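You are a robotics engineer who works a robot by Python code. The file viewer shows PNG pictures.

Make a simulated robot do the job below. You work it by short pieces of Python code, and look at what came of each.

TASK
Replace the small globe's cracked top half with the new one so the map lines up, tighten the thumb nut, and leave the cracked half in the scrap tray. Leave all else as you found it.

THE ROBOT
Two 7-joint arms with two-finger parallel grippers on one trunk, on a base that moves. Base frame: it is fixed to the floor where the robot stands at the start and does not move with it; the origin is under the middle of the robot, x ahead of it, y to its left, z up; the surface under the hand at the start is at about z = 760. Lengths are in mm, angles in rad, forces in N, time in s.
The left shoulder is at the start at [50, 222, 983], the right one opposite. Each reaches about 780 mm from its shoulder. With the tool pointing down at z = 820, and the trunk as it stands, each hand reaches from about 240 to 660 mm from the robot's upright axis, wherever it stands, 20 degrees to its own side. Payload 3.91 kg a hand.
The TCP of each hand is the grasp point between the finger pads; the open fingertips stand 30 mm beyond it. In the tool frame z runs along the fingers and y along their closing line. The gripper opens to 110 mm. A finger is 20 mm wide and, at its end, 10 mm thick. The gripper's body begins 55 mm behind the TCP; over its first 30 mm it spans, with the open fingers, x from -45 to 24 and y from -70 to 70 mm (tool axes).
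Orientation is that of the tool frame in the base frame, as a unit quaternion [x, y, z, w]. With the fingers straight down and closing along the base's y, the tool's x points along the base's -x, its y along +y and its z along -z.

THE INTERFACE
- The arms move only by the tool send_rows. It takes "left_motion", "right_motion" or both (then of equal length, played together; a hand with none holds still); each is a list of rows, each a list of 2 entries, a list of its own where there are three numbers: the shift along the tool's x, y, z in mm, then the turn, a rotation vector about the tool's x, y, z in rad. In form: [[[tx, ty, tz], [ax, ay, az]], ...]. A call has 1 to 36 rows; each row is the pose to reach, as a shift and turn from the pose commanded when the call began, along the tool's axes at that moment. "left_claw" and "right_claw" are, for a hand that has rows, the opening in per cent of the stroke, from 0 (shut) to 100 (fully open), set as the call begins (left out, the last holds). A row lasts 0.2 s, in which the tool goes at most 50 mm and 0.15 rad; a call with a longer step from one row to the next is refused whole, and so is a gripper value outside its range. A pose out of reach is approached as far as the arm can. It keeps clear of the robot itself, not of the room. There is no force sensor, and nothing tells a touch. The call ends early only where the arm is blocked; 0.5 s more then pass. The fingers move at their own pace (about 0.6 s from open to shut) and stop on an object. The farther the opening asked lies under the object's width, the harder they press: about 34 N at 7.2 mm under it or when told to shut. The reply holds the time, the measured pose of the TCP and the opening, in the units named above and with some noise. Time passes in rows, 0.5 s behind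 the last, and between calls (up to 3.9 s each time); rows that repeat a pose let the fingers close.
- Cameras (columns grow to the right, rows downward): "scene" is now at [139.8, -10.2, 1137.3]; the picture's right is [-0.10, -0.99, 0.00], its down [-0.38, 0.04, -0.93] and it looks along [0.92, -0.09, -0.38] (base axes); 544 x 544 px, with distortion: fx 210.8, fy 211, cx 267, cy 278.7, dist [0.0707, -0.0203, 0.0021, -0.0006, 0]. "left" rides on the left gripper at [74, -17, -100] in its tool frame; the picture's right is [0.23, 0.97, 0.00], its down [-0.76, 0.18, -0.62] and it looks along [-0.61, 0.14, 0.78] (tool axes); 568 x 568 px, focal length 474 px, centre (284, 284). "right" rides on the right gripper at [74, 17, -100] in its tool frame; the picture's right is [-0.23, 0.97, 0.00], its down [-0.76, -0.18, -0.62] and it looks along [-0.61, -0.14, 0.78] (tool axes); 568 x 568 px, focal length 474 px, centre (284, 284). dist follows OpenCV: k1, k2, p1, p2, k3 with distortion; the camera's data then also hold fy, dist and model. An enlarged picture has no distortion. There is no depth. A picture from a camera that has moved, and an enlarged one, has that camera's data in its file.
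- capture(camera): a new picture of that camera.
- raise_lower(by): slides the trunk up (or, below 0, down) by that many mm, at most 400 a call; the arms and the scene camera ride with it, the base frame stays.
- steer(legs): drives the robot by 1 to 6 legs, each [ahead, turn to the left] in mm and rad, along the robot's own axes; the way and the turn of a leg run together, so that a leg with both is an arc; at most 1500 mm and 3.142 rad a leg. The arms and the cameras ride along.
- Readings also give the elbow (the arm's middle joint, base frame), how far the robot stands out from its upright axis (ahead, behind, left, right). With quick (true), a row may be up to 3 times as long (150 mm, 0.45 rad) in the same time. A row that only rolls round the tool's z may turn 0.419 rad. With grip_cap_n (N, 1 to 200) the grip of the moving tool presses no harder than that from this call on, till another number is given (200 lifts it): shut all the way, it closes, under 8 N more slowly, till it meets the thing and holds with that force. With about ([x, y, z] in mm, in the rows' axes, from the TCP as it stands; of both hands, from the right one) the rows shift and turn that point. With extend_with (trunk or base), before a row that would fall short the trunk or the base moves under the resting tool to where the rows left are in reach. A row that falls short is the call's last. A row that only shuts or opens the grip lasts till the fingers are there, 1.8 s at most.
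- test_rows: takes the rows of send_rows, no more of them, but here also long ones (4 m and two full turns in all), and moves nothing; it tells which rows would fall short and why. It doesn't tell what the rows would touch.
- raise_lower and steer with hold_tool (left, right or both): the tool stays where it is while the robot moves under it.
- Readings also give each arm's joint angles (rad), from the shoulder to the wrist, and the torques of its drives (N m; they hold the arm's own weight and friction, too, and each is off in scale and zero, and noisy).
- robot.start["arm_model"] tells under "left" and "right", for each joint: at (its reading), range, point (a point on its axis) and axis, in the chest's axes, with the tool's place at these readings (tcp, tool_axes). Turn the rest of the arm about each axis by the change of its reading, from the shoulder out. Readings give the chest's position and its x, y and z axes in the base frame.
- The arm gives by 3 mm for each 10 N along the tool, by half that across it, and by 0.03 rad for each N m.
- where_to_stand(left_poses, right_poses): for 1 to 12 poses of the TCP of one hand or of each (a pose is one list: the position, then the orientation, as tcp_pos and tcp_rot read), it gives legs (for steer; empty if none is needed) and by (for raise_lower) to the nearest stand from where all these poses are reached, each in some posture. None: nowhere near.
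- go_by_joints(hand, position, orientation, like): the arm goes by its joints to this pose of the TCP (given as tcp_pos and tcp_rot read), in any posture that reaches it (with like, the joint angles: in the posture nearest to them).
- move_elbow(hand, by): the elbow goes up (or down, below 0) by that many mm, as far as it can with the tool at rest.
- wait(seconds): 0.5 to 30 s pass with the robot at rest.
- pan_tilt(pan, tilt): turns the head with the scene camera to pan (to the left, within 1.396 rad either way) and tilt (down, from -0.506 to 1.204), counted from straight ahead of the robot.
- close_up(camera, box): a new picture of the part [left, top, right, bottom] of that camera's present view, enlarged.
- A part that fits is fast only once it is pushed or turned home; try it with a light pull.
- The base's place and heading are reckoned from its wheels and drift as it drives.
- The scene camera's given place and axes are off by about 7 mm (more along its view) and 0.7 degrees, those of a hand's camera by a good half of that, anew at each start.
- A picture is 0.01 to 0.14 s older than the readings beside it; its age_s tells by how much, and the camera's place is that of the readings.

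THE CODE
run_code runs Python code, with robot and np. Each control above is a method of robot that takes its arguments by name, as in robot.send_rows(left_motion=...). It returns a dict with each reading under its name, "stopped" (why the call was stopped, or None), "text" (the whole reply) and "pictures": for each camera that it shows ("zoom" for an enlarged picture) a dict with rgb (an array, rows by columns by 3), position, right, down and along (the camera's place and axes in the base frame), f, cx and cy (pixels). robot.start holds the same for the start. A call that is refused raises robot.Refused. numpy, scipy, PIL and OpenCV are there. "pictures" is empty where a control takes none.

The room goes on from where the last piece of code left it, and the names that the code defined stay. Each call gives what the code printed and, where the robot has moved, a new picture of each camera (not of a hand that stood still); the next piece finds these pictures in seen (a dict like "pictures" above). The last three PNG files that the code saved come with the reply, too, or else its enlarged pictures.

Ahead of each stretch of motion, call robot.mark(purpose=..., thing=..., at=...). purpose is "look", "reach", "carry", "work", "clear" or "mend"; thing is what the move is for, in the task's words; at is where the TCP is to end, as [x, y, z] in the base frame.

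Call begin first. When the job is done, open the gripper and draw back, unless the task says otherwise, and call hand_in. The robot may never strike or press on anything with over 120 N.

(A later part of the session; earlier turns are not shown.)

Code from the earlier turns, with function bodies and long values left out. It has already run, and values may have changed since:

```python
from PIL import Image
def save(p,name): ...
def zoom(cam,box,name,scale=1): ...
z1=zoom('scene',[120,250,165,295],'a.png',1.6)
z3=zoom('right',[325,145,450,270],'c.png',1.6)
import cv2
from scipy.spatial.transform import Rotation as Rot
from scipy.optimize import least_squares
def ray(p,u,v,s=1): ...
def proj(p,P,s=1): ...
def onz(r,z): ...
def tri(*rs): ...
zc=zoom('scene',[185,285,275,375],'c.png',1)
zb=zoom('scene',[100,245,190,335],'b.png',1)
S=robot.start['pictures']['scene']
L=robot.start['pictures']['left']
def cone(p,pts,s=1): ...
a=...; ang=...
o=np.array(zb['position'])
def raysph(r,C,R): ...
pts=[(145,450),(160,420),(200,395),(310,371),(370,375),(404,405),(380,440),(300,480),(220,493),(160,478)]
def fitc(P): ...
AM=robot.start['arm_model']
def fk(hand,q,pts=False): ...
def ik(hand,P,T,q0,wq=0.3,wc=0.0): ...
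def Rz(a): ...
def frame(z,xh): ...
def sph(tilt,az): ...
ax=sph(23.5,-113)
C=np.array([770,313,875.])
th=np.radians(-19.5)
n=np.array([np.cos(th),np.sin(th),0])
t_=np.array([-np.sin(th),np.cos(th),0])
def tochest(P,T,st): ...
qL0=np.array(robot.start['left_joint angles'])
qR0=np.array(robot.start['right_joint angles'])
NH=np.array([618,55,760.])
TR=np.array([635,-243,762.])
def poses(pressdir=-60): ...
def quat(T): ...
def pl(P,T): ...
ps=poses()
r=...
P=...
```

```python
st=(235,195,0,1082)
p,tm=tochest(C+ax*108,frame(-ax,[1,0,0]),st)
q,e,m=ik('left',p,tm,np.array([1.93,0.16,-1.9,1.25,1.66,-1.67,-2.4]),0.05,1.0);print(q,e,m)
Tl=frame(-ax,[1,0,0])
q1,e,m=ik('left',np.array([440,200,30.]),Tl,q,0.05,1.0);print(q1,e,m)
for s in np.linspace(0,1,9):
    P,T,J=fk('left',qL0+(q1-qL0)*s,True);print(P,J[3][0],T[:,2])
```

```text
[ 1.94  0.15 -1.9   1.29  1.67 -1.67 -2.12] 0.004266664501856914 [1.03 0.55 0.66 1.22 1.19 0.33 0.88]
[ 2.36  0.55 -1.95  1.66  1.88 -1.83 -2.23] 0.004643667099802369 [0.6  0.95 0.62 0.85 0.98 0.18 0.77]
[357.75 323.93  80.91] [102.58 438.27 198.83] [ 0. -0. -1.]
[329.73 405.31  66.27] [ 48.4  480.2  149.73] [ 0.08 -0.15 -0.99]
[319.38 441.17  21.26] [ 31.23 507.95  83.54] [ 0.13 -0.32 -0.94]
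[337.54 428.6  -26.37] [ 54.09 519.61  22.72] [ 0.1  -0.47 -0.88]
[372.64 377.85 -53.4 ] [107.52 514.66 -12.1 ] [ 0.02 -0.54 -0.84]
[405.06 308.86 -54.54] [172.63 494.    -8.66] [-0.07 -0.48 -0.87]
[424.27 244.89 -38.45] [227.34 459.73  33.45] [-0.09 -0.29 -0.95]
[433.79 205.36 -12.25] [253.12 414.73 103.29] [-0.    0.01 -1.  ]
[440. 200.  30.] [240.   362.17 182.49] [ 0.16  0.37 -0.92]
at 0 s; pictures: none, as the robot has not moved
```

```python
def show(r):
    for k in ['stopped','time_s','left_tcp_pos','left_tcp_rot','left_finger_gap','left_joint angles','left_joint torques','right_tcp_pos','right_tcp_rot','right_finger_gap','right_joint angles','right_joint torques','chest position','robot x, y, heading','stands out']:
        if k in r: print(k,r[k])
robot.mark(purpose='reach',thing='thumb nut',at=[685,385,1102])
r=robot.raise_lower(by=100)
q1,e,m=ik('left',np.array([450,190,20.]),Tl,q1,0.05,1.0)
r=robot.go_by_joints(hand='left',position=[450,190,float(r['chest position'][2])+20],orientation=quat(Tl),like=[float(x) for x in q1])
show(r)
if not r['stopped']:
    a_=float(np.arctan2(195,235))
    r=robot.steer(legs=[[0,a_],[float(np.hypot(195,235)),0],[0,-a_]])
    print(r['text'])
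```

```text
stopped None
time_s 7.1
left_tcp_pos [449.6, 190.4, 1102.1]
left_tcp_rot [0.979, -0.017, 0.076, -0.188]
left_finger_gap 110.2
left_joint angles [2.262, 0.538, -1.857, 1.635, 1.815, -1.861, -2.204]
left_joint torques [11.37, -0.63, 4.64, -3.71, -0.33, -0.25, 0.04]
right_tcp_pos [403.1, -12.8, 1239.0]
right_tcp_rot [0.0, 1.0, 0.0, 0.0]
right_finger_gap 110.2
right_joint angles [2.365, 0.075, -1.607, 0.97, 2.253, -2.009, 1.037]
right_joint torques [13.75, 0.88, 4.07, -0.46, 0.06, -0.04, -0.07]
chest position [0.5, -0.8, 1082.9]
robot x, y, heading [-2.4, 2.2, 0.003]
stands out [532.0, 293.0, 426.0, 293.0]
time_s: 13.1
left_tcp_pos: [682.6, 394.6, 1101.5]
left_tcp_rot: [0.979, -0.007, 0.075, -0.188]
left_finger_gap: 110.2
left_joint angles: [2.258, 0.538, -1.854, 1.635, 1.812, -1.862, -2.203]
left_joint torques: [11.65, -0.9, 4.43, -3.48, -0.27, -0.23, 0.06]
left_elbow: [488.3, 561.1, 1249.3]
right_tcp_pos: [638.4, 191.7, 1239.3]
right_tcp_rot: [-0.01, 1.0, 0.0, 0.0]
right_finger_gap: 110.2
right_joint angles: [2.363, 0.077, -1.606, 0.969, 2.25, -2.011, 1.035]
right_joint torques: [13.29, 1.18, 4.37, -0.81, 0.16, -0.11, 0.01]
right_elbow: [501.7, -23.3, 1294.2]
trunk travel left (down, up): [-325.0, 157.0]
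robot x, y, heading: [238.5, 194.9, 0.015]
stands out: [532.0, 293.0, 426.0, 293.0]
chest position: [235.3, 197.6, 1083.3]
chest axes: [[0.9998, 0.0181, 0.0], [-0.0181, 0.9998, 0.0001], [0.0, -0.0001, 1.0]]
head pan, tilt: [-0.101, 0.389]
at 13 s; pictures: scene, right, left
```

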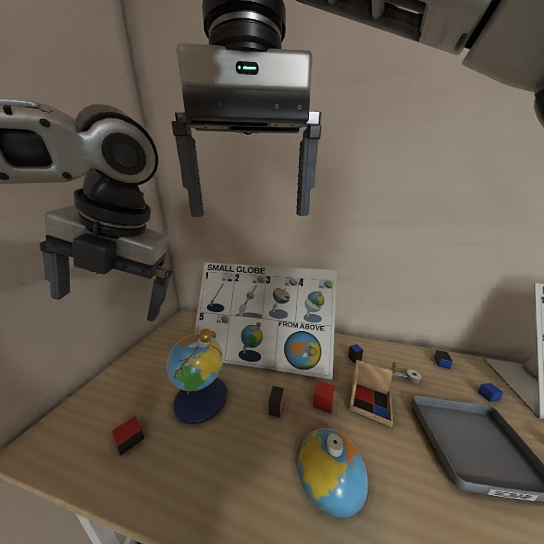

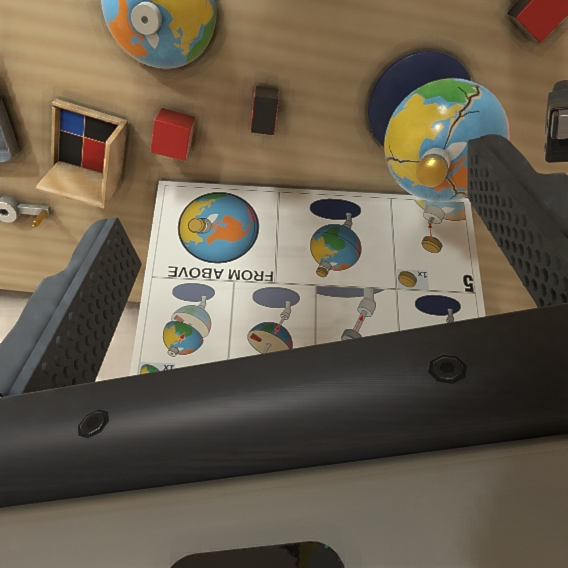

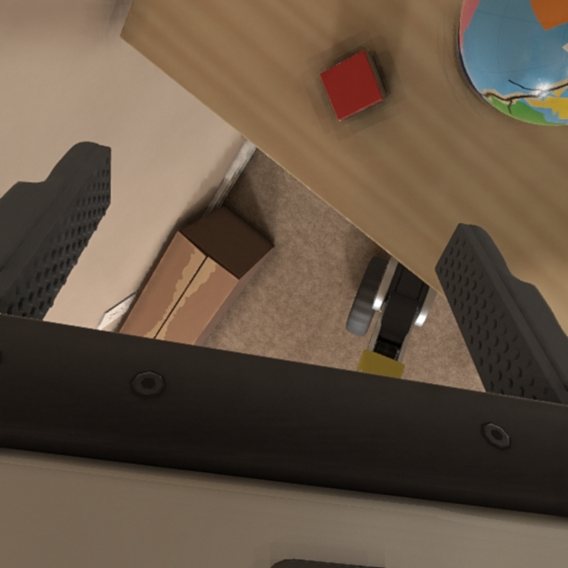

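```python
st1=r
V={}
V['s1g']=zoom('scene',[150,325,250,425],'a.png',1.8)
V['r1g']=zoom('right',[360,45,520,205],'b.png',1.8)
V['r1n']=zoom('right',[98,0,222,100],'c.png',1.8)
P1={k:v for k,v in seen.items()}
```

```text
at 13 s; pictures: a.png, b.png, c.png
```

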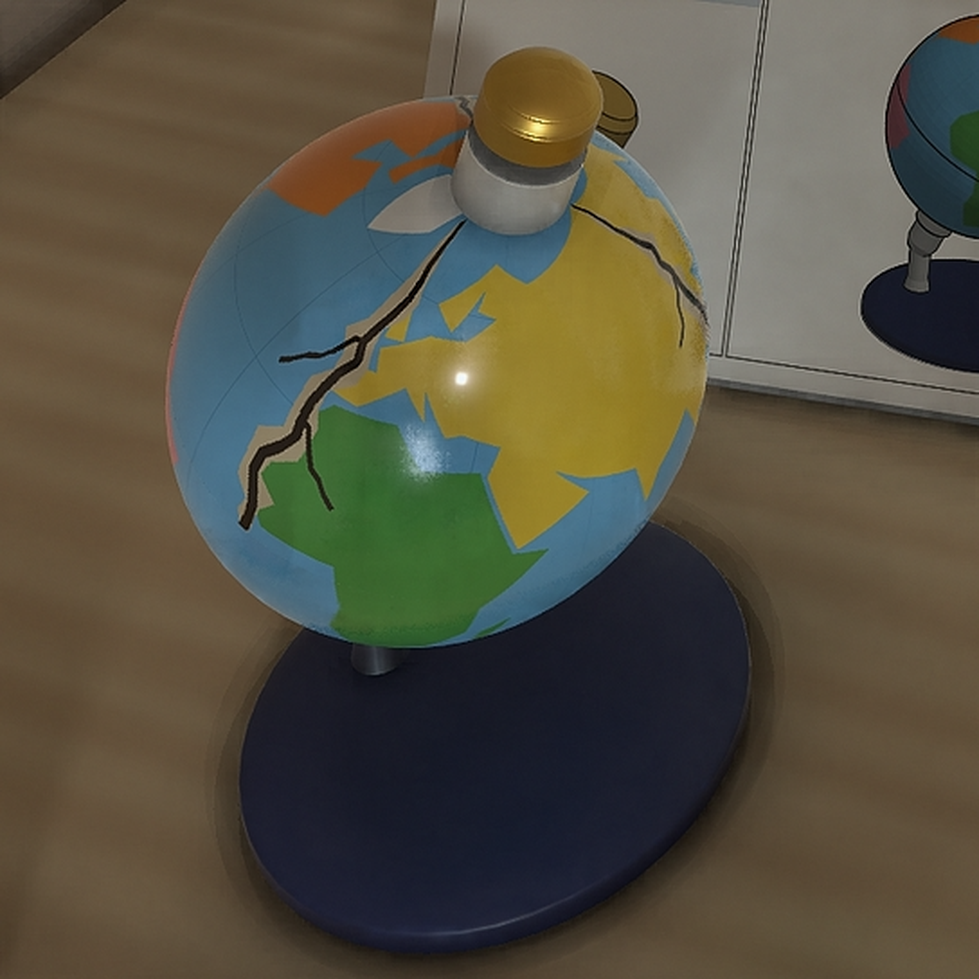

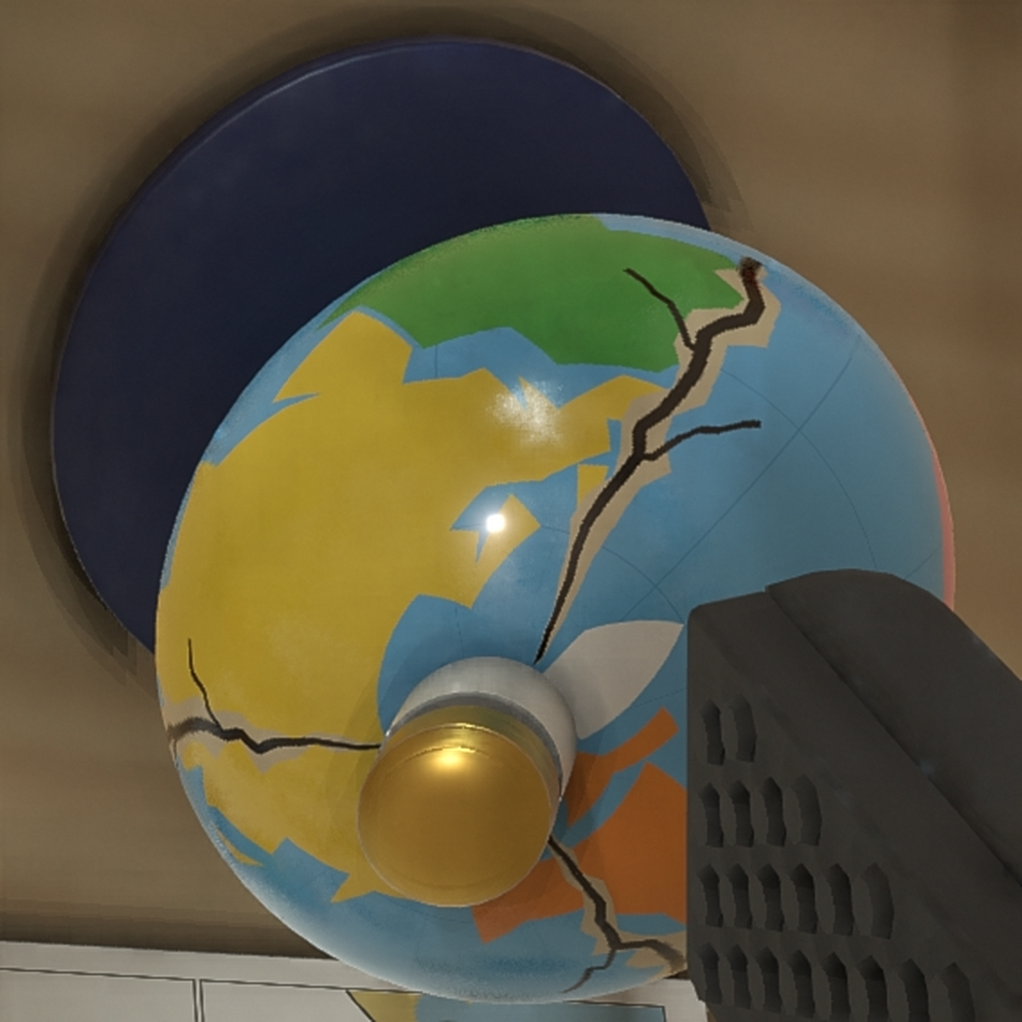

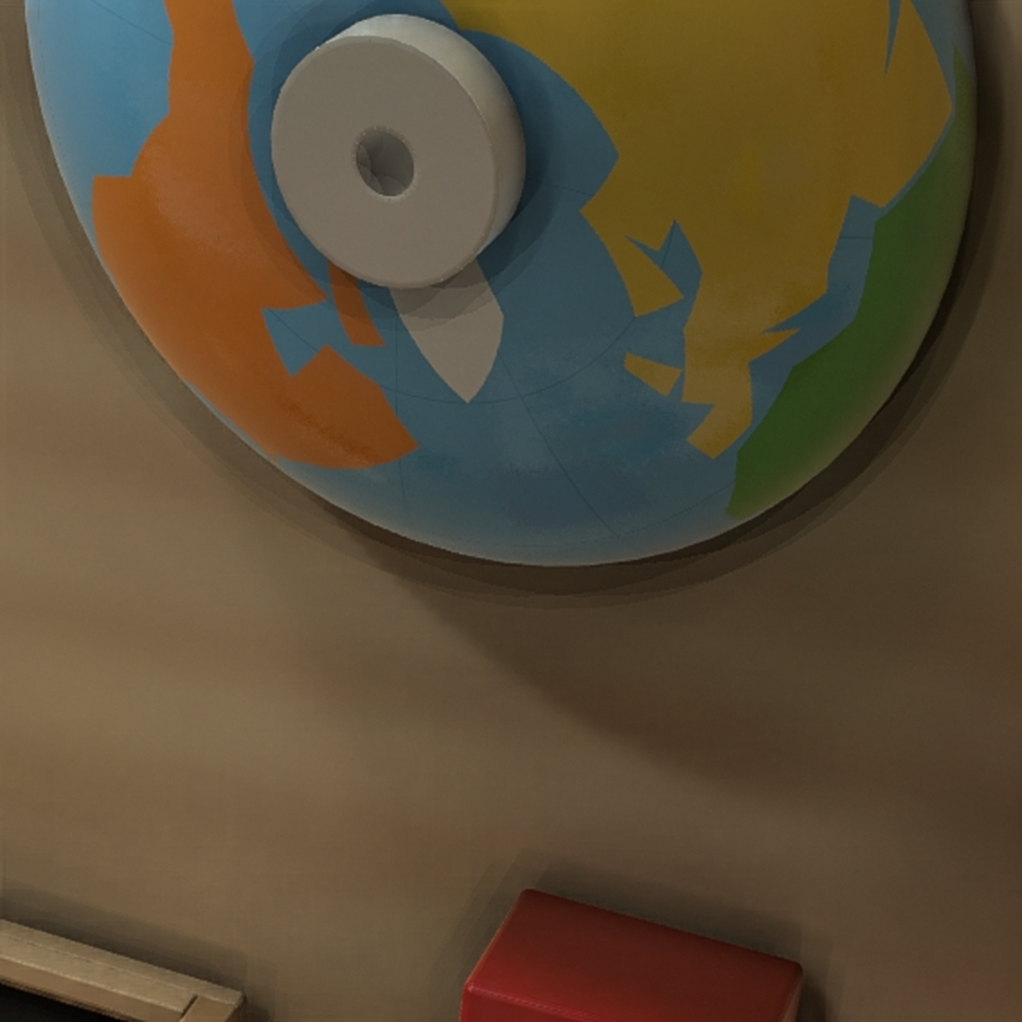

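```python
V['s1n']=zoom('scene',[283,422,383,522],'a.png',1.8)
V['l1g']=zoom('left',[438,0,568,130],'b.png',1.8)
V['r1card']=zoom('right',[172,182,266,276],'c.png',1.8)
```

```text
at 13 s; pictures: a.png, b.png, c.png
```

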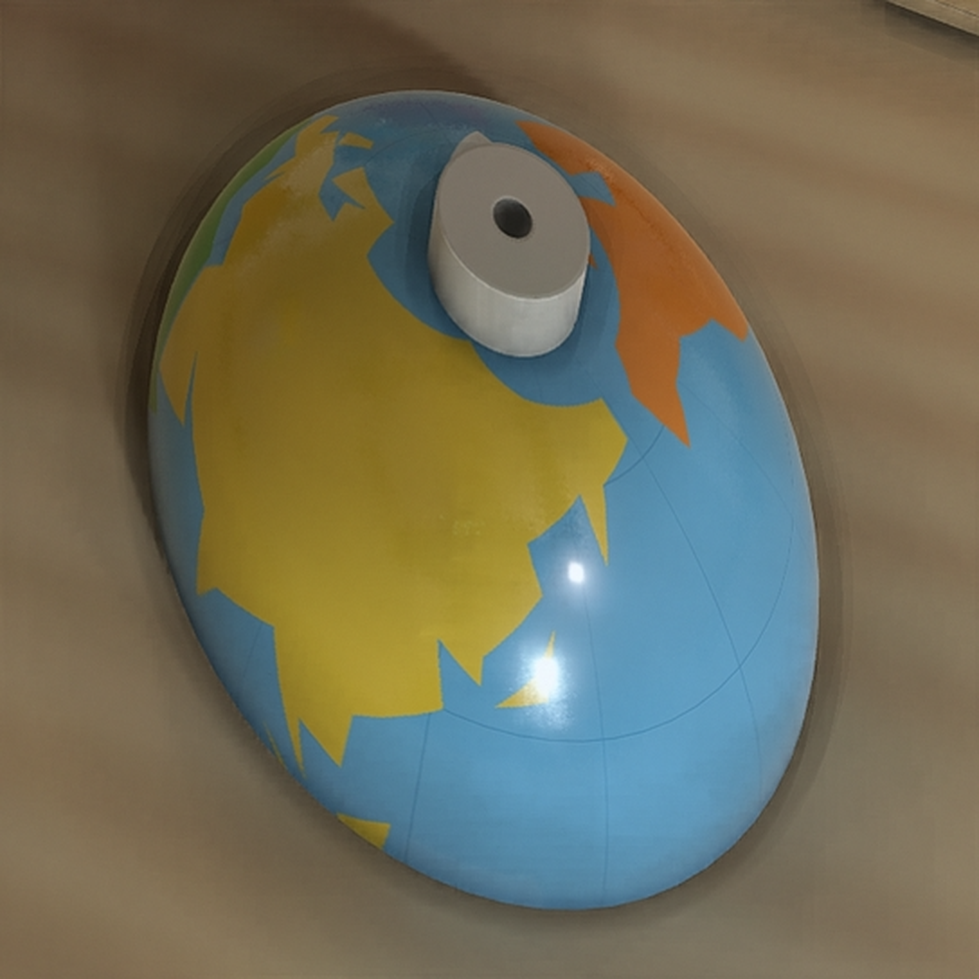

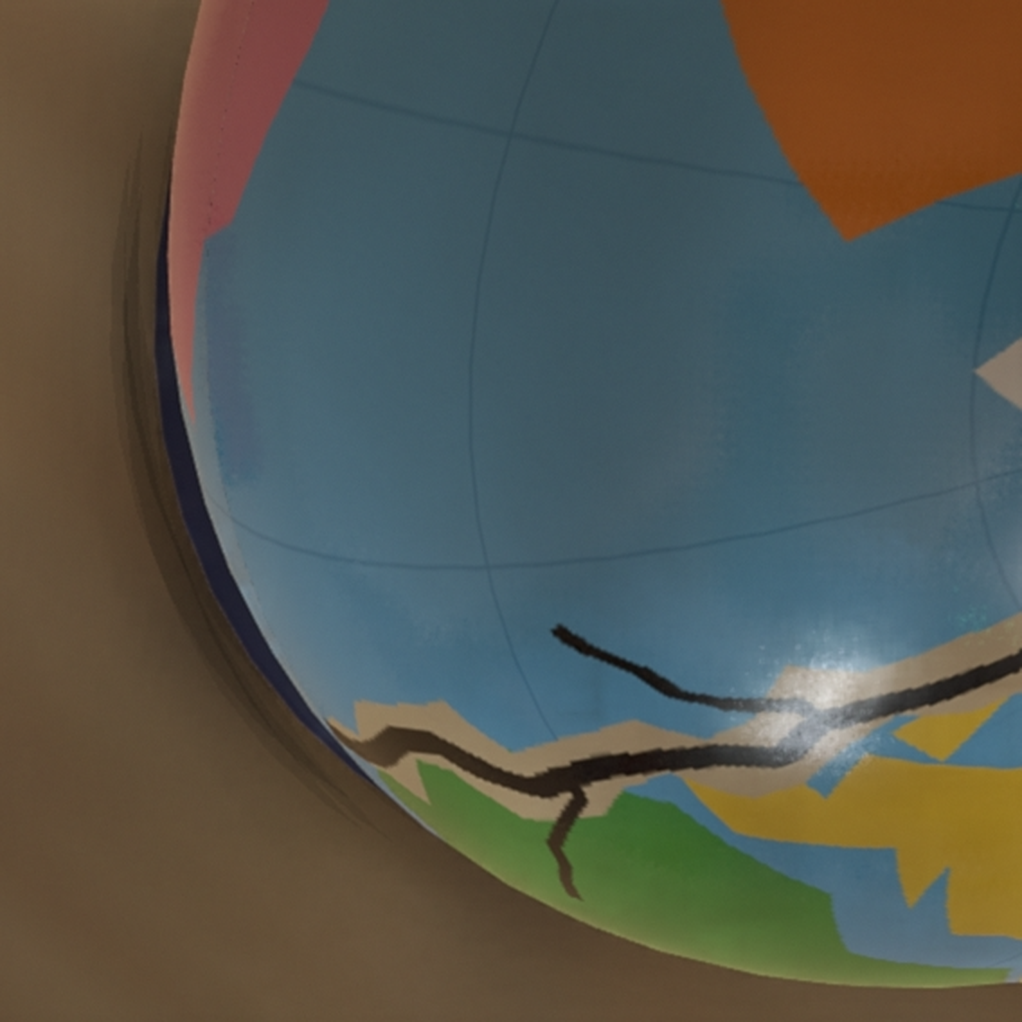

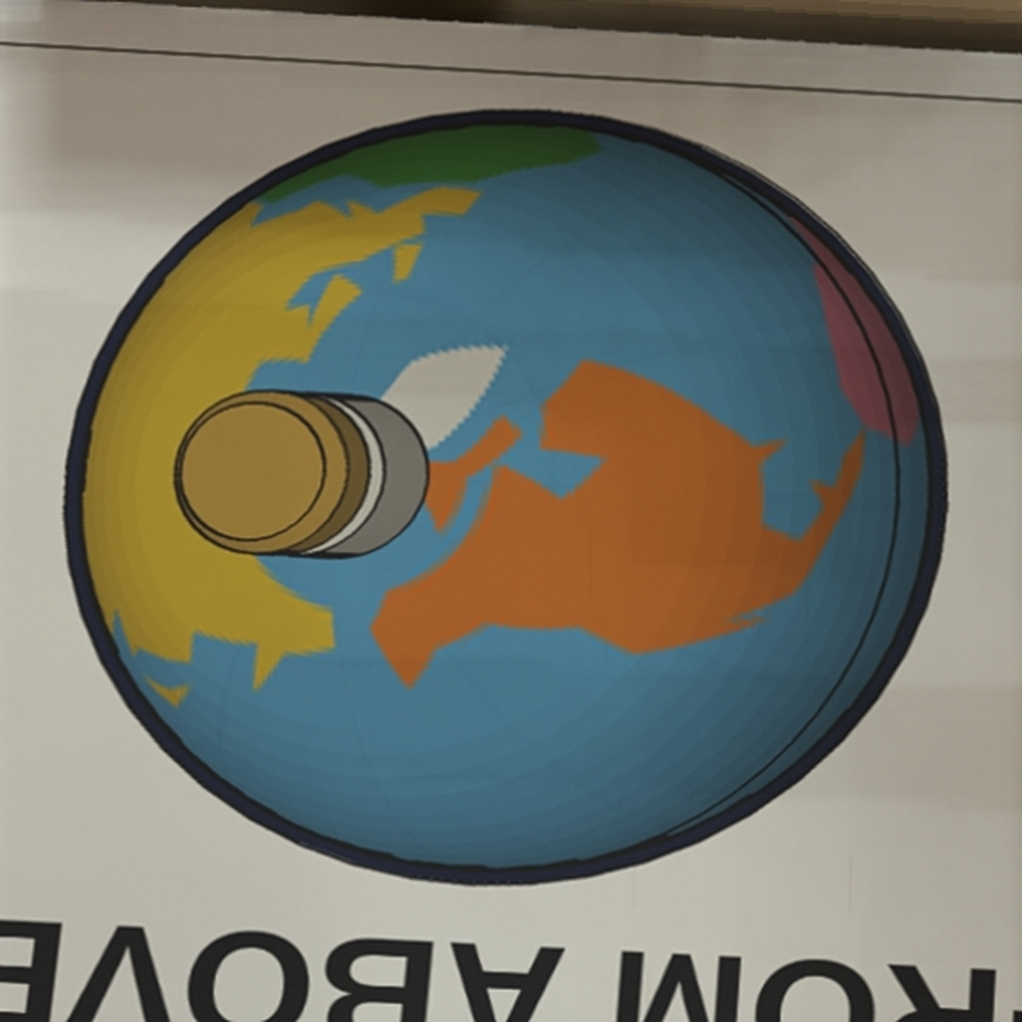

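```python
V['r0n']=z3; V['s0n']=zc; V['s0g']=z1
SC={k:1.8 for k in V}; SC['r0n']=1.6; SC['s0n']=1; SC['s0g']=1.6
OBS={}
OBS['s1g']=('G',dict(greenland=(368,228),newfound=(326,216),arabiaS=(518,549),horn=(549,549),oman=(588,491),gulf=(556,472),india=(646,501),scandN=(497,265),scandW=(441,303),scandS=(451,333),bothnia=(487,292),finland=(497,319),whitesea=(530,283),suez=(481,474),levant=(499,448),crackA=(280,359),crackB=(331,509),crackC=(681,347),g30_m30=(265,352)))
OBS['r1g']=('G',dict(greenland=(684,624),arabiaS=(358,310),oman=(273,402),gulf=(318,396),scandN=(472,607),scandW=(540,526),scandS=(512,494),bothnia=(478,565),finland=(450,529),whitesea=(418,595),suez=(420,348),levant=(403,383),crackA=(760,424),crackB=(626,270),crackC=(189,639),g30_m30=(797,433),g60_m30=(656,586),alaska=(482,942),kamch=(331,902),baffin1=(663,708),baffin2=(679,731)))
OBS['l1g']=('G',dict(greenland=(976,372),newfound=(849,241),g30_m30=(487,568),g60_m30=(976,484),g30_m60=(511,134),g60_m60=(1006,209),crackA=(554,628),crackB=(578,898),italy=(911,908)))
OBS['r1n']=('N',dict(greenland=(468,402),newfound=(417,445),scandN=(581,211),scandW=(636,318),scandS=(684,297),bothnia=(625,235),finland=(675,220),whitesea=(619,156),baffin1=(385,345),baffin2=(353,344),hudsonW=(329,301),g60_m30=(527,392),g60_m60=(399,397),suez=(875,224),levant=(851,197),italy=(799,329),gulf=(887,75),arabiaS=(952,107),hub=(385,161)))
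OBS['s1n']=('N',dict(scandN=(392,222),scandW=(362,167),scandS=(333,180),bothnia=(364,208),finland=(332,220),whitesea=(368,257),oman=(184,427),gulf=(196,350),india=(198,593),kamch=(608,567),alaska=(690,448),chuk=(628,438),chukN=(604,399),korea=(481,685),japanS=(494,707),japanN=(554,630),g30_150=(603,739),g30_180=(739,668),g30_120=(433,710),vietnam=(342,767),hub=(513,218),hudsonW=(615,205)))
OBS['r0n']=('N',dict(kamch=(433,371),alaska=(305,492),chuk=(390,491),chukN=(416,526),korea=(577,249),japanS=(557,232),japanN=(496,308),g30_150=(438,220),g30_180=(260,303),g30_120=(620,222),g30_m150=(150,443),vietnam=(688,158),whitesea=(657,636),scandN=(619,665),scandW=(631,717),hub=(524,687),hudsonW=(387,720),india=(809,291)))
OBS['s0g']=('G',dict(greenland=(184,378),arabiaS=(394,827),horn=(449,840),oman=(513,764),gulf=(451,717),india=(633,826),scandN=(373,430),scandW=(273,466),scandS=(288,501),bothnia=(349,458),finland=(361,494),whitesea=(417,458),suez=(329,699),levant=(357,664),italy=(237,615),crackA=(35,537),crackB=(101,737),crackC=(694,613)))
OBS['s0n']=('N',dict(kamch=(252,328),alaska=(302,298),chuk=(274,291),korea=(194,371),japanS=(199,377),japanN=(225,350),hub=(242.5,219),vietnam=(146,418)))
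LL=dict(greenland=(60,-44),newfound=(48,-55),arabiaS=(13,43),horn=(11,51),oman=(22,60),gulf=(30,49),india=(8,77),scandN=(71,25),scandW=(62,5),scandS=(55,12),bothnia=(65,25),finland=(60,30),whitesea=(68,45),suez=(31,32),levant=(36,36),crackA=(35,-25),crackB=(20,5),crackC=(40,95),alaska=(58,-162),kamch=(51,157),baffin1=(62,-66),baffin2=(62,-72),italy=(38,16),hudsonW=(66,-85),chuk=(66,-175),chukN=(70,175),korea=(35,128),japanS=(32,131),japanN=(44,143),vietnam=(10,107))
def ll(lat,lon):
    lat,lon=np.radians([lat,lon]);return np.array([np.cos(lat)*np.cos(lon),np.cos(lat)*np.sin(lon),np.sin(lat)])
def grid(k):
    a,b=k[1:].split('_');return float(a),float(b.replace('m','-'))
def isgrid(k): return k[0]=='g' and k[1].isdigit()
def camfix(p,e,drift=None):
    M=np.stack([p['right'],p['down'],p['along']],1); u,_,vt=np.linalg.svd(M);M=u@vt
    pos=np.array(p['position'])+M@e[:3]; M=M@Rot.from_rotvec(e[3:]).as_matrix()
    if drift is not None:
        D=Rz(drift[2]);c=np.array([235,195,0]);pos=D@(pos-c)+c+[drift[0],drift[1],0];M=D@M
    q=dict(p);q['position']=pos;q['right'],q['down'],q['along']=M.T;return q
class Par:
    def __init__(s): s.v={};s.prior={}
    def add(s,k,v,sig=None,mu=None):
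        s.v[k]=np.atleast_1d(np.array(v,float))
        if sig is not None: s.prior[k]=(s.v[k].copy() if mu is None else np.array(mu,float),np.array(sig,float))
    def solve(s,fun,keys=None,**kw):
        keys=keys or list(s.v); sz=np.cumsum([0]+[len(s.v[k]) for k in keys])
        def un(x):
            d=dict(s.v); d.update({k:x[sz[i]:sz[i+1]] for i,k in enumerate(keys)});return d
        def f(x):
            d=un(x);return np.concatenate([fun(d)]+[(d[k]-s.prior[k][0])/s.prior[k][1] for k in keys if k in s.prior])
        r=least_squares(f,np.concatenate([s.v[k] for k in keys]),x_scale='jac',loss='soft_l1',f_scale=2.0,max_nfev=kw.get('n',40))
        s.v=un(r.x); cov=np.linalg.pinv(r.jac.T@r.jac); sd=np.sqrt(np.diag(cov)); s.sd={k:sd[sz[i]:sz[i+1]] for i,k in enumerate(keys)};return r
def axR(tilt,az,spin):  # degrees
    return Rz(np.radians(az))@Rot.from_rotvec([0,np.radians(tilt),0]).as_matrix()@Rz(np.radians(spin-az))
PR=Par()
PR.add('cs',np.zeros(6),[4,4,7,.008,.008,.008]);PR.add('cl',np.zeros(6),[2.5,2.5,4,.005,.005,.005]);PR.add('cr',np.zeros(6),[2.5,2.5,4,.005,.005,.005])
PR.add('drift',np.zeros(3),[10,10,.02]);PR.add('R',59.5,3);PR.add('hubh',72,5)
PR.add('G',[770,313,875,23.5,-113,160],[30,30,30,3,20,90]);PR.add('N',[618,55,760,0,0,40],[30,30,5,.01,.01,90])
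for k,v in LL.items(): PR.add('f_'+k,v,[8,15])
def objpose(d,o):
    g=d[o]; return g[:3],axR(*g[3:])
def vcam(d,k):
    e=d['c'+k[0]]
    if 'j_'+k[:2] in d: e=e+d['j_'+k[:2]]
    return camfix(V[k],e,d['drift'] if k[1]=='0' else None)
def fpos(d,k):
    if k=='hub': return np.array([0,0,d['hubh'][0]])
    return d['R'][0]*ll(*(grid(k) if isgrid(k) else d['f_'+k]))
def resid(d,det=False):
    out=[]
    for k,(o,F) in OBS.items():
        c,M=objpose(d,o); X=np.array([fpos(d,f) for f in F])@M.T+c
        e=proj(vcam(d,k),X,SC[k])-np.array(list(F.values()))
        if det: print(k,'rms',np.sqrt((e**2).mean()).round(2),{f:x.round(1).tolist() for f,x in zip(F,e) if np.abs(x).max()>3})
        out.append(e.ravel()/1.5)
    return np.concatenate(out)
PR.solve(resid,['G','N']);PR.solve(resid);resid(PR.v,True)
def rep(keys):
    for k in keys: print(k,np.round(PR.v[k],4).tolist(),'+-',np.round(PR.sd.get(k,0),4).tolist())
rep(['cs','cl','cr','drift','R','hubh','G','N'])
print({k[2:]:v.round(1).tolist() for k,v in PR.v.items() if k[:2]=='f_'})
```

```text
s1g rms 1.54 {'g30_m30': [-6.6, 3.9]}
r1g rms 1.05 {}
l1g rms 1.01 {}
r1n rms 2.04 {'g60_m30': [-5.0, 4.9], 'g60_m60': [-2.0, -5.1], 'suez': [2.3, -4.3], 'hub': [0.7, 3.7]}
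s1n rms 6.96 {'g30_120': [-1.4, -6.5], 'hudsonW': [-44.5, -8.1]}
r0n rms 2.07 {'g30_150': [-3.9, 0.3], 'whitesea': [1.1, -7.3], 'india': [2.8, -5.9]}
s0g rms 0.72 {}
s0n rms 1.1 {}
cs [-3.0986, 4.0561, 6.5406, 0.0074, -0.0104, 0.0011] +- [2.1376, 2.1064, 2.9761, 0.0028, 0.0037, 0.0026]
cl [0.2479, -0.3726, -3.2949, 0.0009, -0.0026, -0.0012] +- [1.9804, 2.0525, 2.1343, 0.0038, 0.0036, 0.004]
cr [-1.2115, 0.0234, -5.3193, 0.0066, 0.0019, 0.0035] +- [1.8881, 1.9782, 2.661, 0.0029, 0.003, 0.0031]
drift [2.2286, -0.9261, 0.008] +- [1.9451, 1.6474, 0.0007]
R [59.8771] +- [0.3984]
hubh [73.8611] +- [0.6083]
G [780.5002, 327.0332, 872.7975, 23.1768, -109.5475, 160.3676] +- [2.272, 1.9796, 3.0206, 0.2189, 0.5827, 0.228]
N [615.4715, 59.1672, 757.9788, -0.0002, 0.0, 30.6322] +- [2.5566, 2.5253, 3.2628, 0.01, 0.01, 0.222]
{'greenland': [60.1, -43.0], 'newfound': [52.2, -55.9], 'arabiaS': [12.7, 43.7], 'horn': [10.7, 50.8], 'oman': [21.7, 58.7], 'gulf': [29.0, 50.0], 'india': [8.1, 76.7], 'scandN': [70.7, 24.2], 'scandW': [59.9, 5.3], 'scandS': [56.0, 13.8], 'bothnia': [65.1, 21.7], 'finland': [59.9, 28.7], 'whitesea': [67.1, 41.9], 'suez': [30.5, 32.3], 'levant': [35.7, 35.6], 'crackA': [33.6, -24.7], 'crackB': [16.4, 4.1], 'crackC': [35.5, 95.8], 'alaska': [55.2, -164.1], 'kamch': [51.0, 157.1], 'baffin1': [66.0, -63.7], 'baffin2': [64.1, -72.3], 'italy': [38.8, 15.7], 'hudsonW': [67.6, -82.9], 'chuk': [63.2, -180.7], 'chukN': [69.0, 179.3], 'korea': [35.3, 127.8], 'japanS': [33.1, 130.8], 'japanN': [44.2, 142.3], 'vietnam': [11.3, 108.3]}
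at 13 s; pictures: none, as the robot has not moved
```

```python
del OBS['s1n'][1]['hudsonW']
for i in range(5):
    r=robot.capture(camera='left');p=r['pictures']['left']
    print([k for k in r if k not in('text','pictures')] if i==0 else '',r.get('left_tcp_pos'),r.get('left_tcp_rot'),p['position'],np.round(p['along'],4).tolist())
print(r['text'])
PR.solve(resid)
def circ(c,M,h,r,n=90):
    a=np.linspace(0,2*np.pi,n);return c+(np.stack([r*np.cos(a),r*np.sin(a),np.full(n,h)],1))@M.T
def overlay(p,curves,name,s=1.8,crop=None):
    im=cv2.resize(p['rgb'],None,fx=s,fy=s,interpolation=cv2.INTER_CUBIC)
    cols=[(255,0,0),(0,255,0),(0,255,255),(255,0,255),(255,255,0),(255,255,255)]
    for i,X in enumerate(curves):
        uv=proj(p,X,s)
        for u,v in uv:
            if np.isfinite(u) and abs(u)<1e4 and abs(v)<1e4: cv2.circle(im,(int(round(u*16)),int(round(v*16))),16,cols[i%6],-1,cv2.LINE_AA,4)
    if crop: im=im[crop[1]:crop[3],crop[0]:crop[2]]
    Image.fromarray(im).save(name)
c,M=objpose(PR.v,'G')
cur=[circ(c,M,74,12.5),circ(c,M,58.7,12.5),circ(c,M,79,12),circ(c,M,87,12),circ(np.array([c[0],c[1],0]),np.eye(3),765,62,200)]
overlay(vcam(PR.v,'s0g'),cur,'a.png',1.8)
overlay(vcam(PR.v,'s1g'),cur,'b.png',1.8)
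overlay(vcam(PR.v,'r1g'),cur,'c.png',1.8)
```

```text
['stopped', 'taken'] None None [ 739.   372.5 1210.2] [-0.4808, 0.1789, -0.8583]
 None None [ 739.   372.5 1210.2] [-0.4808, 0.1789, -0.8583]
 None None [ 739.   372.5 1210.2] [-0.4808, 0.1789, -0.8583]
 None None [ 739.   372.5 1210.2] [-0.4808, 0.1789, -0.8583]
 None None [ 739.   372.5 1210.2] [-0.4808, 0.1789, -0.8583]
taken
at 13 s; pictures: a.png, b.png, c.png
```

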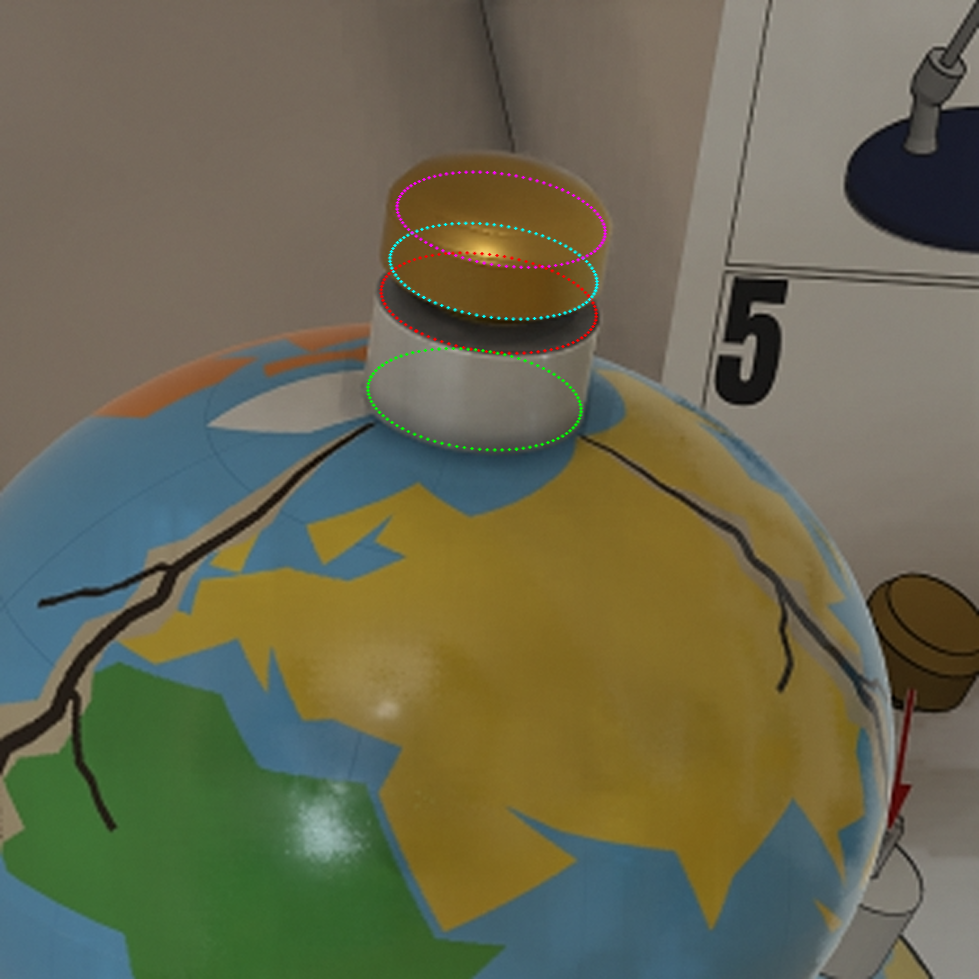

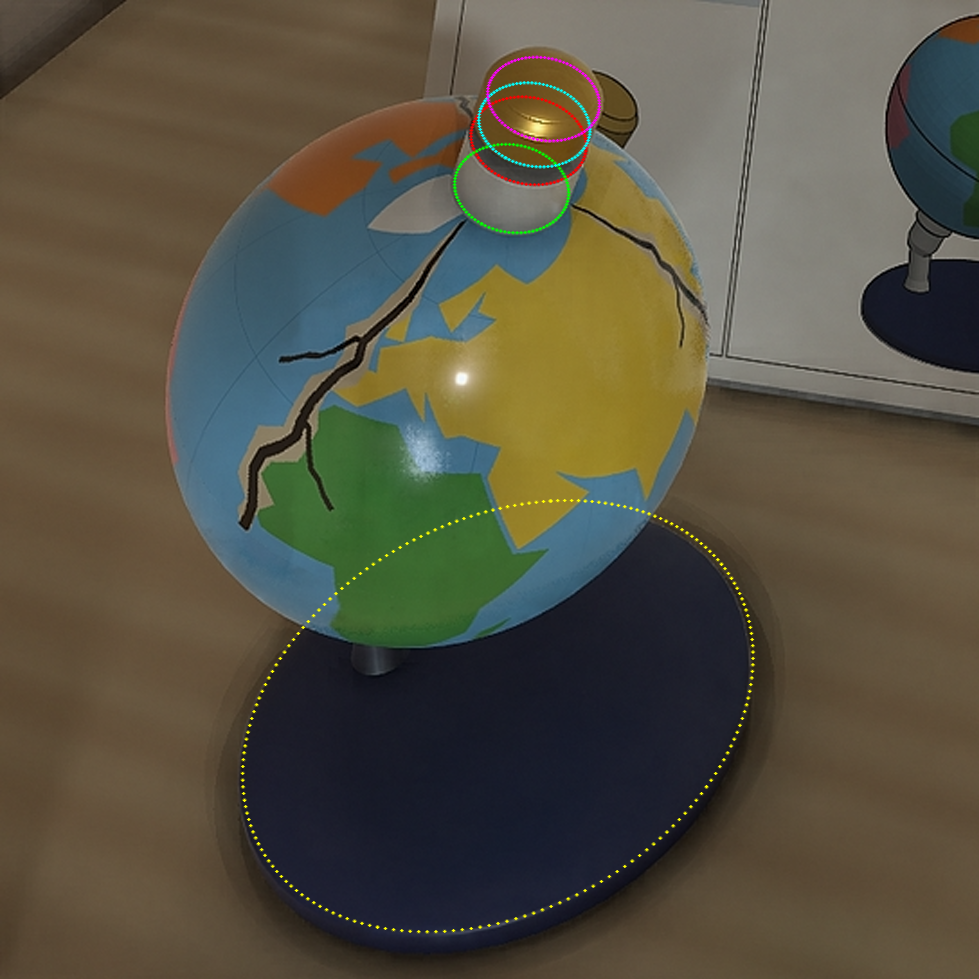

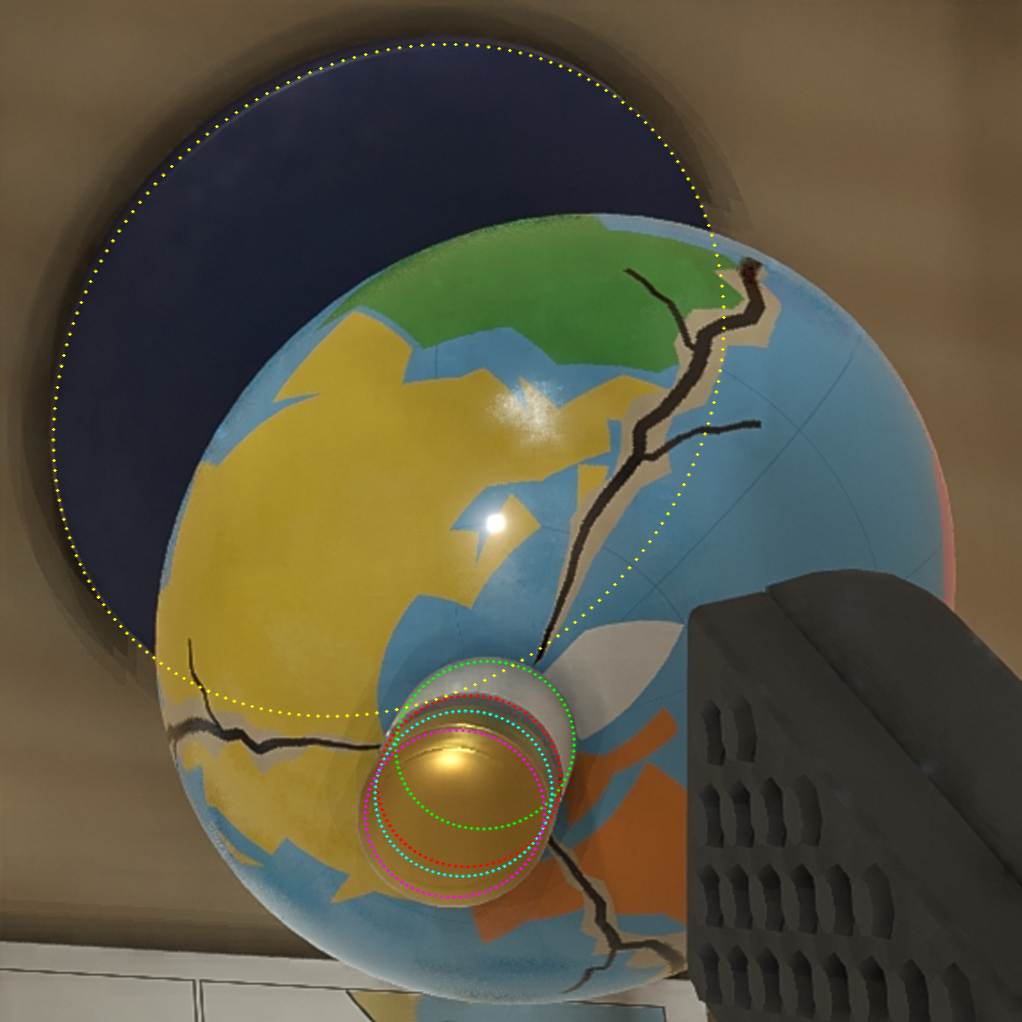

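```python
from scipy.spatial.transform import Slerp
from scipy.interpolate import CubicSpline, PchipInterpolator
def meas(r,h): return np.array(r[h+'_tcp_pos'],float),Rot.from_quat(r[h+'_tcp_rot']).as_matrix()
CMD={h:meas(st1,h) for h in('left','right')}
LAST=[st1]
def ease(s): return s*s*(3-2*s)
def path(h,pts,T1,N,s0=0,s1=1,r0=None,r1=None,ez=0.7,rotvec=None):
    P0,T0=CMD[h]; W=np.array([P0]+list(pts),float)
    L_=np.r_[0,np.cumsum(np.maximum(np.linalg.norm(np.diff(W,axis=0),axis=1),1e-6))];L_/=L_[-1]
    cs=PchipInterpolator(L_,W) if len(W)>2 else (lambda s:W[0]+(W[1]-W[0])*s)
    rv=Rot.from_matrix(T0.T@T1).as_rotvec() if rotvec is None else rotvec
    r0=s0 if r0 is None else r0; r1=s1 if r1 is None else r1
    out=[]
    for i in range(1,N+1):
        u=np.clip((i/N-s0)/(s1-s0),0,1);u=ez*ease(u)+(1-ez)*u
        w=np.clip((i/N-r0)/(r1-r0),0,1);w=0.4*ease(w)+0.6*w
        out.append((np.array(cs(u)),T0@Rot.from_rotvec(rv*w).as_matrix()))
    return out
def rows(h,ps):
    P0,T0=CMD[h]
    return [[(T0.T@(P-P0)).round(3).tolist(),Rot.from_matrix(T0.T@T).as_rotvec().round(5).tolist()] for P,T in ps]
def steps(h,ps):
    a=[CMD[h]]+ps
    return max(np.linalg.norm(a[i+1][0]-a[i][0]) for i in range(len(ps))),max(Rot.from_matrix(a[i][1].T@a[i+1][1]).magnitude() for i in range(len(ps)))
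def status(r):
    print('stopped',r['stopped'],'t',r['time_s'],'chest',r['chest position'])
    for h in('left','right'):
        P,T=meas(r,h);Pc,Tc=CMD[h]
        print(h,P,'err(tool)',Tc.T@(P-Pc),'rot deg',np.degrees(Rot.from_matrix(Tc.T@T).as_rotvec()),'gap',r[h+'_finger_gap'],'\n   q',r[h+'_joint angles'],'tq',r[h+'_joint torques'])
def send(left=None,right=None,test=False,quiet=False,**kw):
    a={}
    if left is not None: a['left_motion']=rows('left',left)
    if right is not None: a['right_motion']=rows('right',right)
    if test:
        for h,ps in(('left',left),('right',right)):
            if ps: print(h,steps(h,ps))
        print(robot.test_rows(**a)['text']);return
    r=robot.send_rows(**a,**kw)
    if left is not None: CMD['left']=left[-1]
    if right is not None: CMD['right']=right[-1]
    LAST[0]=r
    if not quiet or r['stopped']: status(r)
    if r['stopped']: print(r['text'])
    return r
def simq(h,ps,r=None,verbose=True):
    r=r or LAST[0];q=np.array(r[h+'_joint angles']);cp=np.array(r['chest position']);CA=np.array(r['chest axes']).T
    out=[]
    for P,T in ps:
        q,e,m=ik(h,CA.T@(P-cp),CA.T@T,q,1.0,0.7);J=fk(h,q,True)[2]
        out.append((q,CA@J[3][0]+cp,CA@J[5][0]+cp,P,T))
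        if verbose: print(q,round(e,1),m.min().round(2),'elb',out[-1][1].round(),'tcp',P.round())
    return out
c,M=objpose(PR.v,'G');ax=M[:,2]
def presspose(c,ztop,az=-150,tilt=48,rad=53):
    d=np.array([np.cos(np.radians(az)),np.sin(np.radians(az)),0]);z=-sph(tilt,az)
    T=frame(z,[0,0,-1]); edge=np.array([c[0],c[1],ztop])+d*rad
    return edge-T@np.array([10,0,30.]),T
Pp,Tp=presspose(c,766)
Ppre=Pp-Tp[:,2]*35+[0,0,10]
print(Pp,Ppre)
N=20
pr=path('right',[np.array([615,160,1030.]),Ppre],Tp,N,r1=0.9)
Tl=frame(-ax,Rz(np.radians(-15))@[1,0,0])
plf=path('left',[c+ax*165],Tl,N,s0=0.45)
a_=simq('right',pr);b_=simq('left',plf,verbose=False);print(b_[-1][0])
send(plf,pr,test=True)
```

```text
[721.28 292.86 793.51] [698.76 279.85 826.92]
[ 2.37  0.13 -1.61  1.08  2.25 -1.95  1.05] 0.0 0.06 elb [ 498.  -39. 1296.] tcp [ 636.  188. 1229.]
[ 2.36  0.2  -1.61  1.22  2.23 -1.88  1.08] 0.0 0.13 elb [ 498.  -58. 1293.] tcp [ 632.  183. 1215.]
[ 2.35  0.26 -1.61  1.36  2.2  -1.8   1.11] 0.0 0.21 elb [ 499.  -78. 1288.] tcp [ 628.  177. 1197.]
[ 2.33  0.33 -1.61  1.5   2.16 -1.72  1.14] 0.0 0.29 elb [ 500.  -97. 1281.] tcp [ 624.  172. 1175.]
[ 2.3   0.39 -1.6   1.64  2.1  -1.64  1.17] 0.0 0.36 elb [ 502. -114. 1272.] tcp [ 620.  167. 1151.]
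[ 2.27  0.44 -1.6   1.78  2.02 -1.56  1.21] 0.0 0.44 elb [ 505. -129. 1260.] tcp [ 618.  164. 1125.]
[ 2.22  0.49 -1.61  1.9   1.93 -1.49  1.25] 0.0 0.52 elb [ 509. -141. 1248.] tcp [ 616.  161. 1098.]
[ 2.17  0.52 -1.63  2.01  1.82 -1.42  1.29] 0.0 0.5 elb [ 513. -150. 1235.] tcp [ 615.  160. 1069.]
[ 2.12  0.55 -1.65  2.11  1.69 -1.35  1.34] 0.0 0.41 elb [ 518. -157. 1220.] tcp [ 615.  160. 1041.]
[ 2.06  0.56 -1.68  2.19  1.54 -1.3   1.39] 0.0 0.33 elb [ 524. -161. 1205.] tcp [ 616.  161. 1013.]
[ 1.99  0.56 -1.72  2.24  1.37 -1.26  1.44] 0.0 0.28 elb [ 533. -160. 1187.] tcp [619. 166. 986.]
[ 1.91  0.54 -1.76  2.25  1.2  -1.24  1.48] 0.0 0.26 elb [ 544. -154. 1167.] tcp [625. 175. 960.]
[ 1.82  0.5  -1.79  2.24  1.04 -1.22  1.51] 0.0 0.27 elb [ 555. -145. 1145.] tcp [634. 187. 935.]
[ 1.73  0.46 -1.81  2.2   0.88 -1.21  1.53] 0.0 0.31 elb [ 564. -134. 1122.] tcp [644. 202. 912.]
[ 1.64  0.42 -1.83  2.14  0.75 -1.19  1.52] 0.0 0.37 elb [ 570. -122. 1098.] tcp [655. 217. 891.]
[ 1.56  0.38 -1.83  2.07  0.64 -1.17  1.51] 0.0 0.44 elb [ 575. -110. 1075.] tcp [666. 233. 873.]
[ 1.49  0.34 -1.82  2.    0.55 -1.15  1.48] 0.0 0.51 elb [ 576. -100. 1054.] tcp [677. 248. 857.]
[ 1.42  0.31 -1.81  1.93  0.48 -1.13  1.45] 0.0 0.58 elb [ 576.  -90. 1036.] tcp [686. 262. 844.]
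[ 1.37  0.27 -1.79  1.86  0.46 -1.11  1.42] 0.0 0.65 elb [ 576.  -80. 1022.] tcp [693. 272. 834.]
[ 1.33  0.25 -1.76  1.82  0.45 -1.11  1.39] 0.0 0.65 elb [ 574.  -74. 1011.] tcp [699. 280. 827.]
[ 2.01  0.05 -1.9   1.11  1.77 -1.75 -2.47]
left (np.float64(20.60786231284119), 0.02813294347622704)
right (np.float64(29.002453385812817), 0.06451579724494205)
every row is in reach
at 13 s; pictures: scene
```

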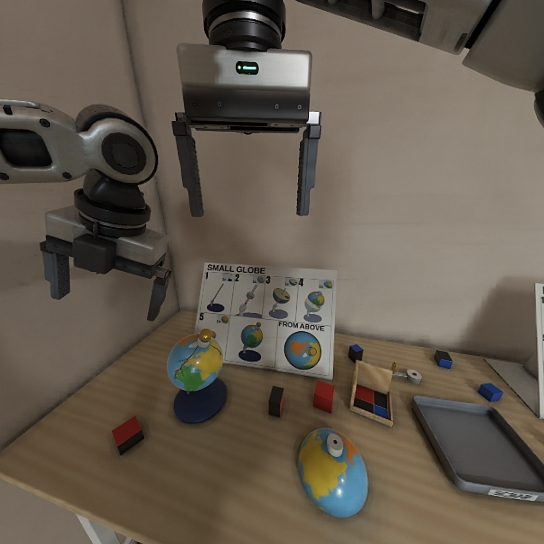

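```python
FT={}
FT['l110a']=zoom('left',[30,125,140,235],'a.png',1.6)
FT['l110b']=zoom('left',[420,205,530,315],'b.png',1.6)
FT['r110a']=zoom('right',[45,200,155,310],'c.png',1.6)
FT['r110b']=zoom('right',[440,115,550,225],'d.png',1.6)
FT['l110']=robot.capture(camera='left')['pictures']['left'];FT['r110']=robot.capture(camera='right')['pictures']['right']
def montage(names,out,cols=2):
    ims=[Image.open(x) for x in names];w=max(i.width for i in ims);h=max(i.height for i in ims)
    m=Image.new('RGB',(w*cols,h*((len(ims)+cols-1)//cols)))
    for i,x in enumerate(ims): m.paste(x,(w*(i%cols),h*(i//cols)))
    m.save(out)
# nominal mounts from start pictures
MOUNT={}
for h in('left','right'):
    p=robot.start['pictures'][h];P,T=meas(robot.start,h)
    print(h,T.T@(p['position']-P),[np.round(T.T@p[k],4).tolist() for k in('right','down','along')])
    p=P1[h];P,T=meas(st1,h)
    print(h,T.T@(p['position']-P),[np.round(T.T@p[k],4).tolist() for k in('right','down','along')])
import os
montage(['a.png','b.png'],'m1.png');montage(['c.png','d.png'],'m2.png')
for x in 'abcd': os.remove(x+'.png')
```

```text
left [  73.4  -16.2 -100. ] [[0.229, 0.9734, -0.0014], [-0.7612, 0.1781, -0.6236], [-0.6068, 0.1439, 0.7818]]
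left [ 72.37 -18.8  -99.47] [[0.2295, 0.9734, -0.001], [-0.7611, 0.1789, -0.6236], [-0.6067, 0.1438, 0.7817]]
right [  72.9   16.6 -100.1] [[-0.2277, 0.9738, 0.0015], [-0.7619, -0.1772, -0.623], [-0.6063, -0.1431, 0.7823]]
right [  71.5    15.93 -100.4 ] [[-0.23, 0.9732, 0.0021], [-0.7609, -0.1786, -0.6239], [-0.6068, -0.1451, 0.7815]]
at 13 s; pictures: m1.png, m2.png
```

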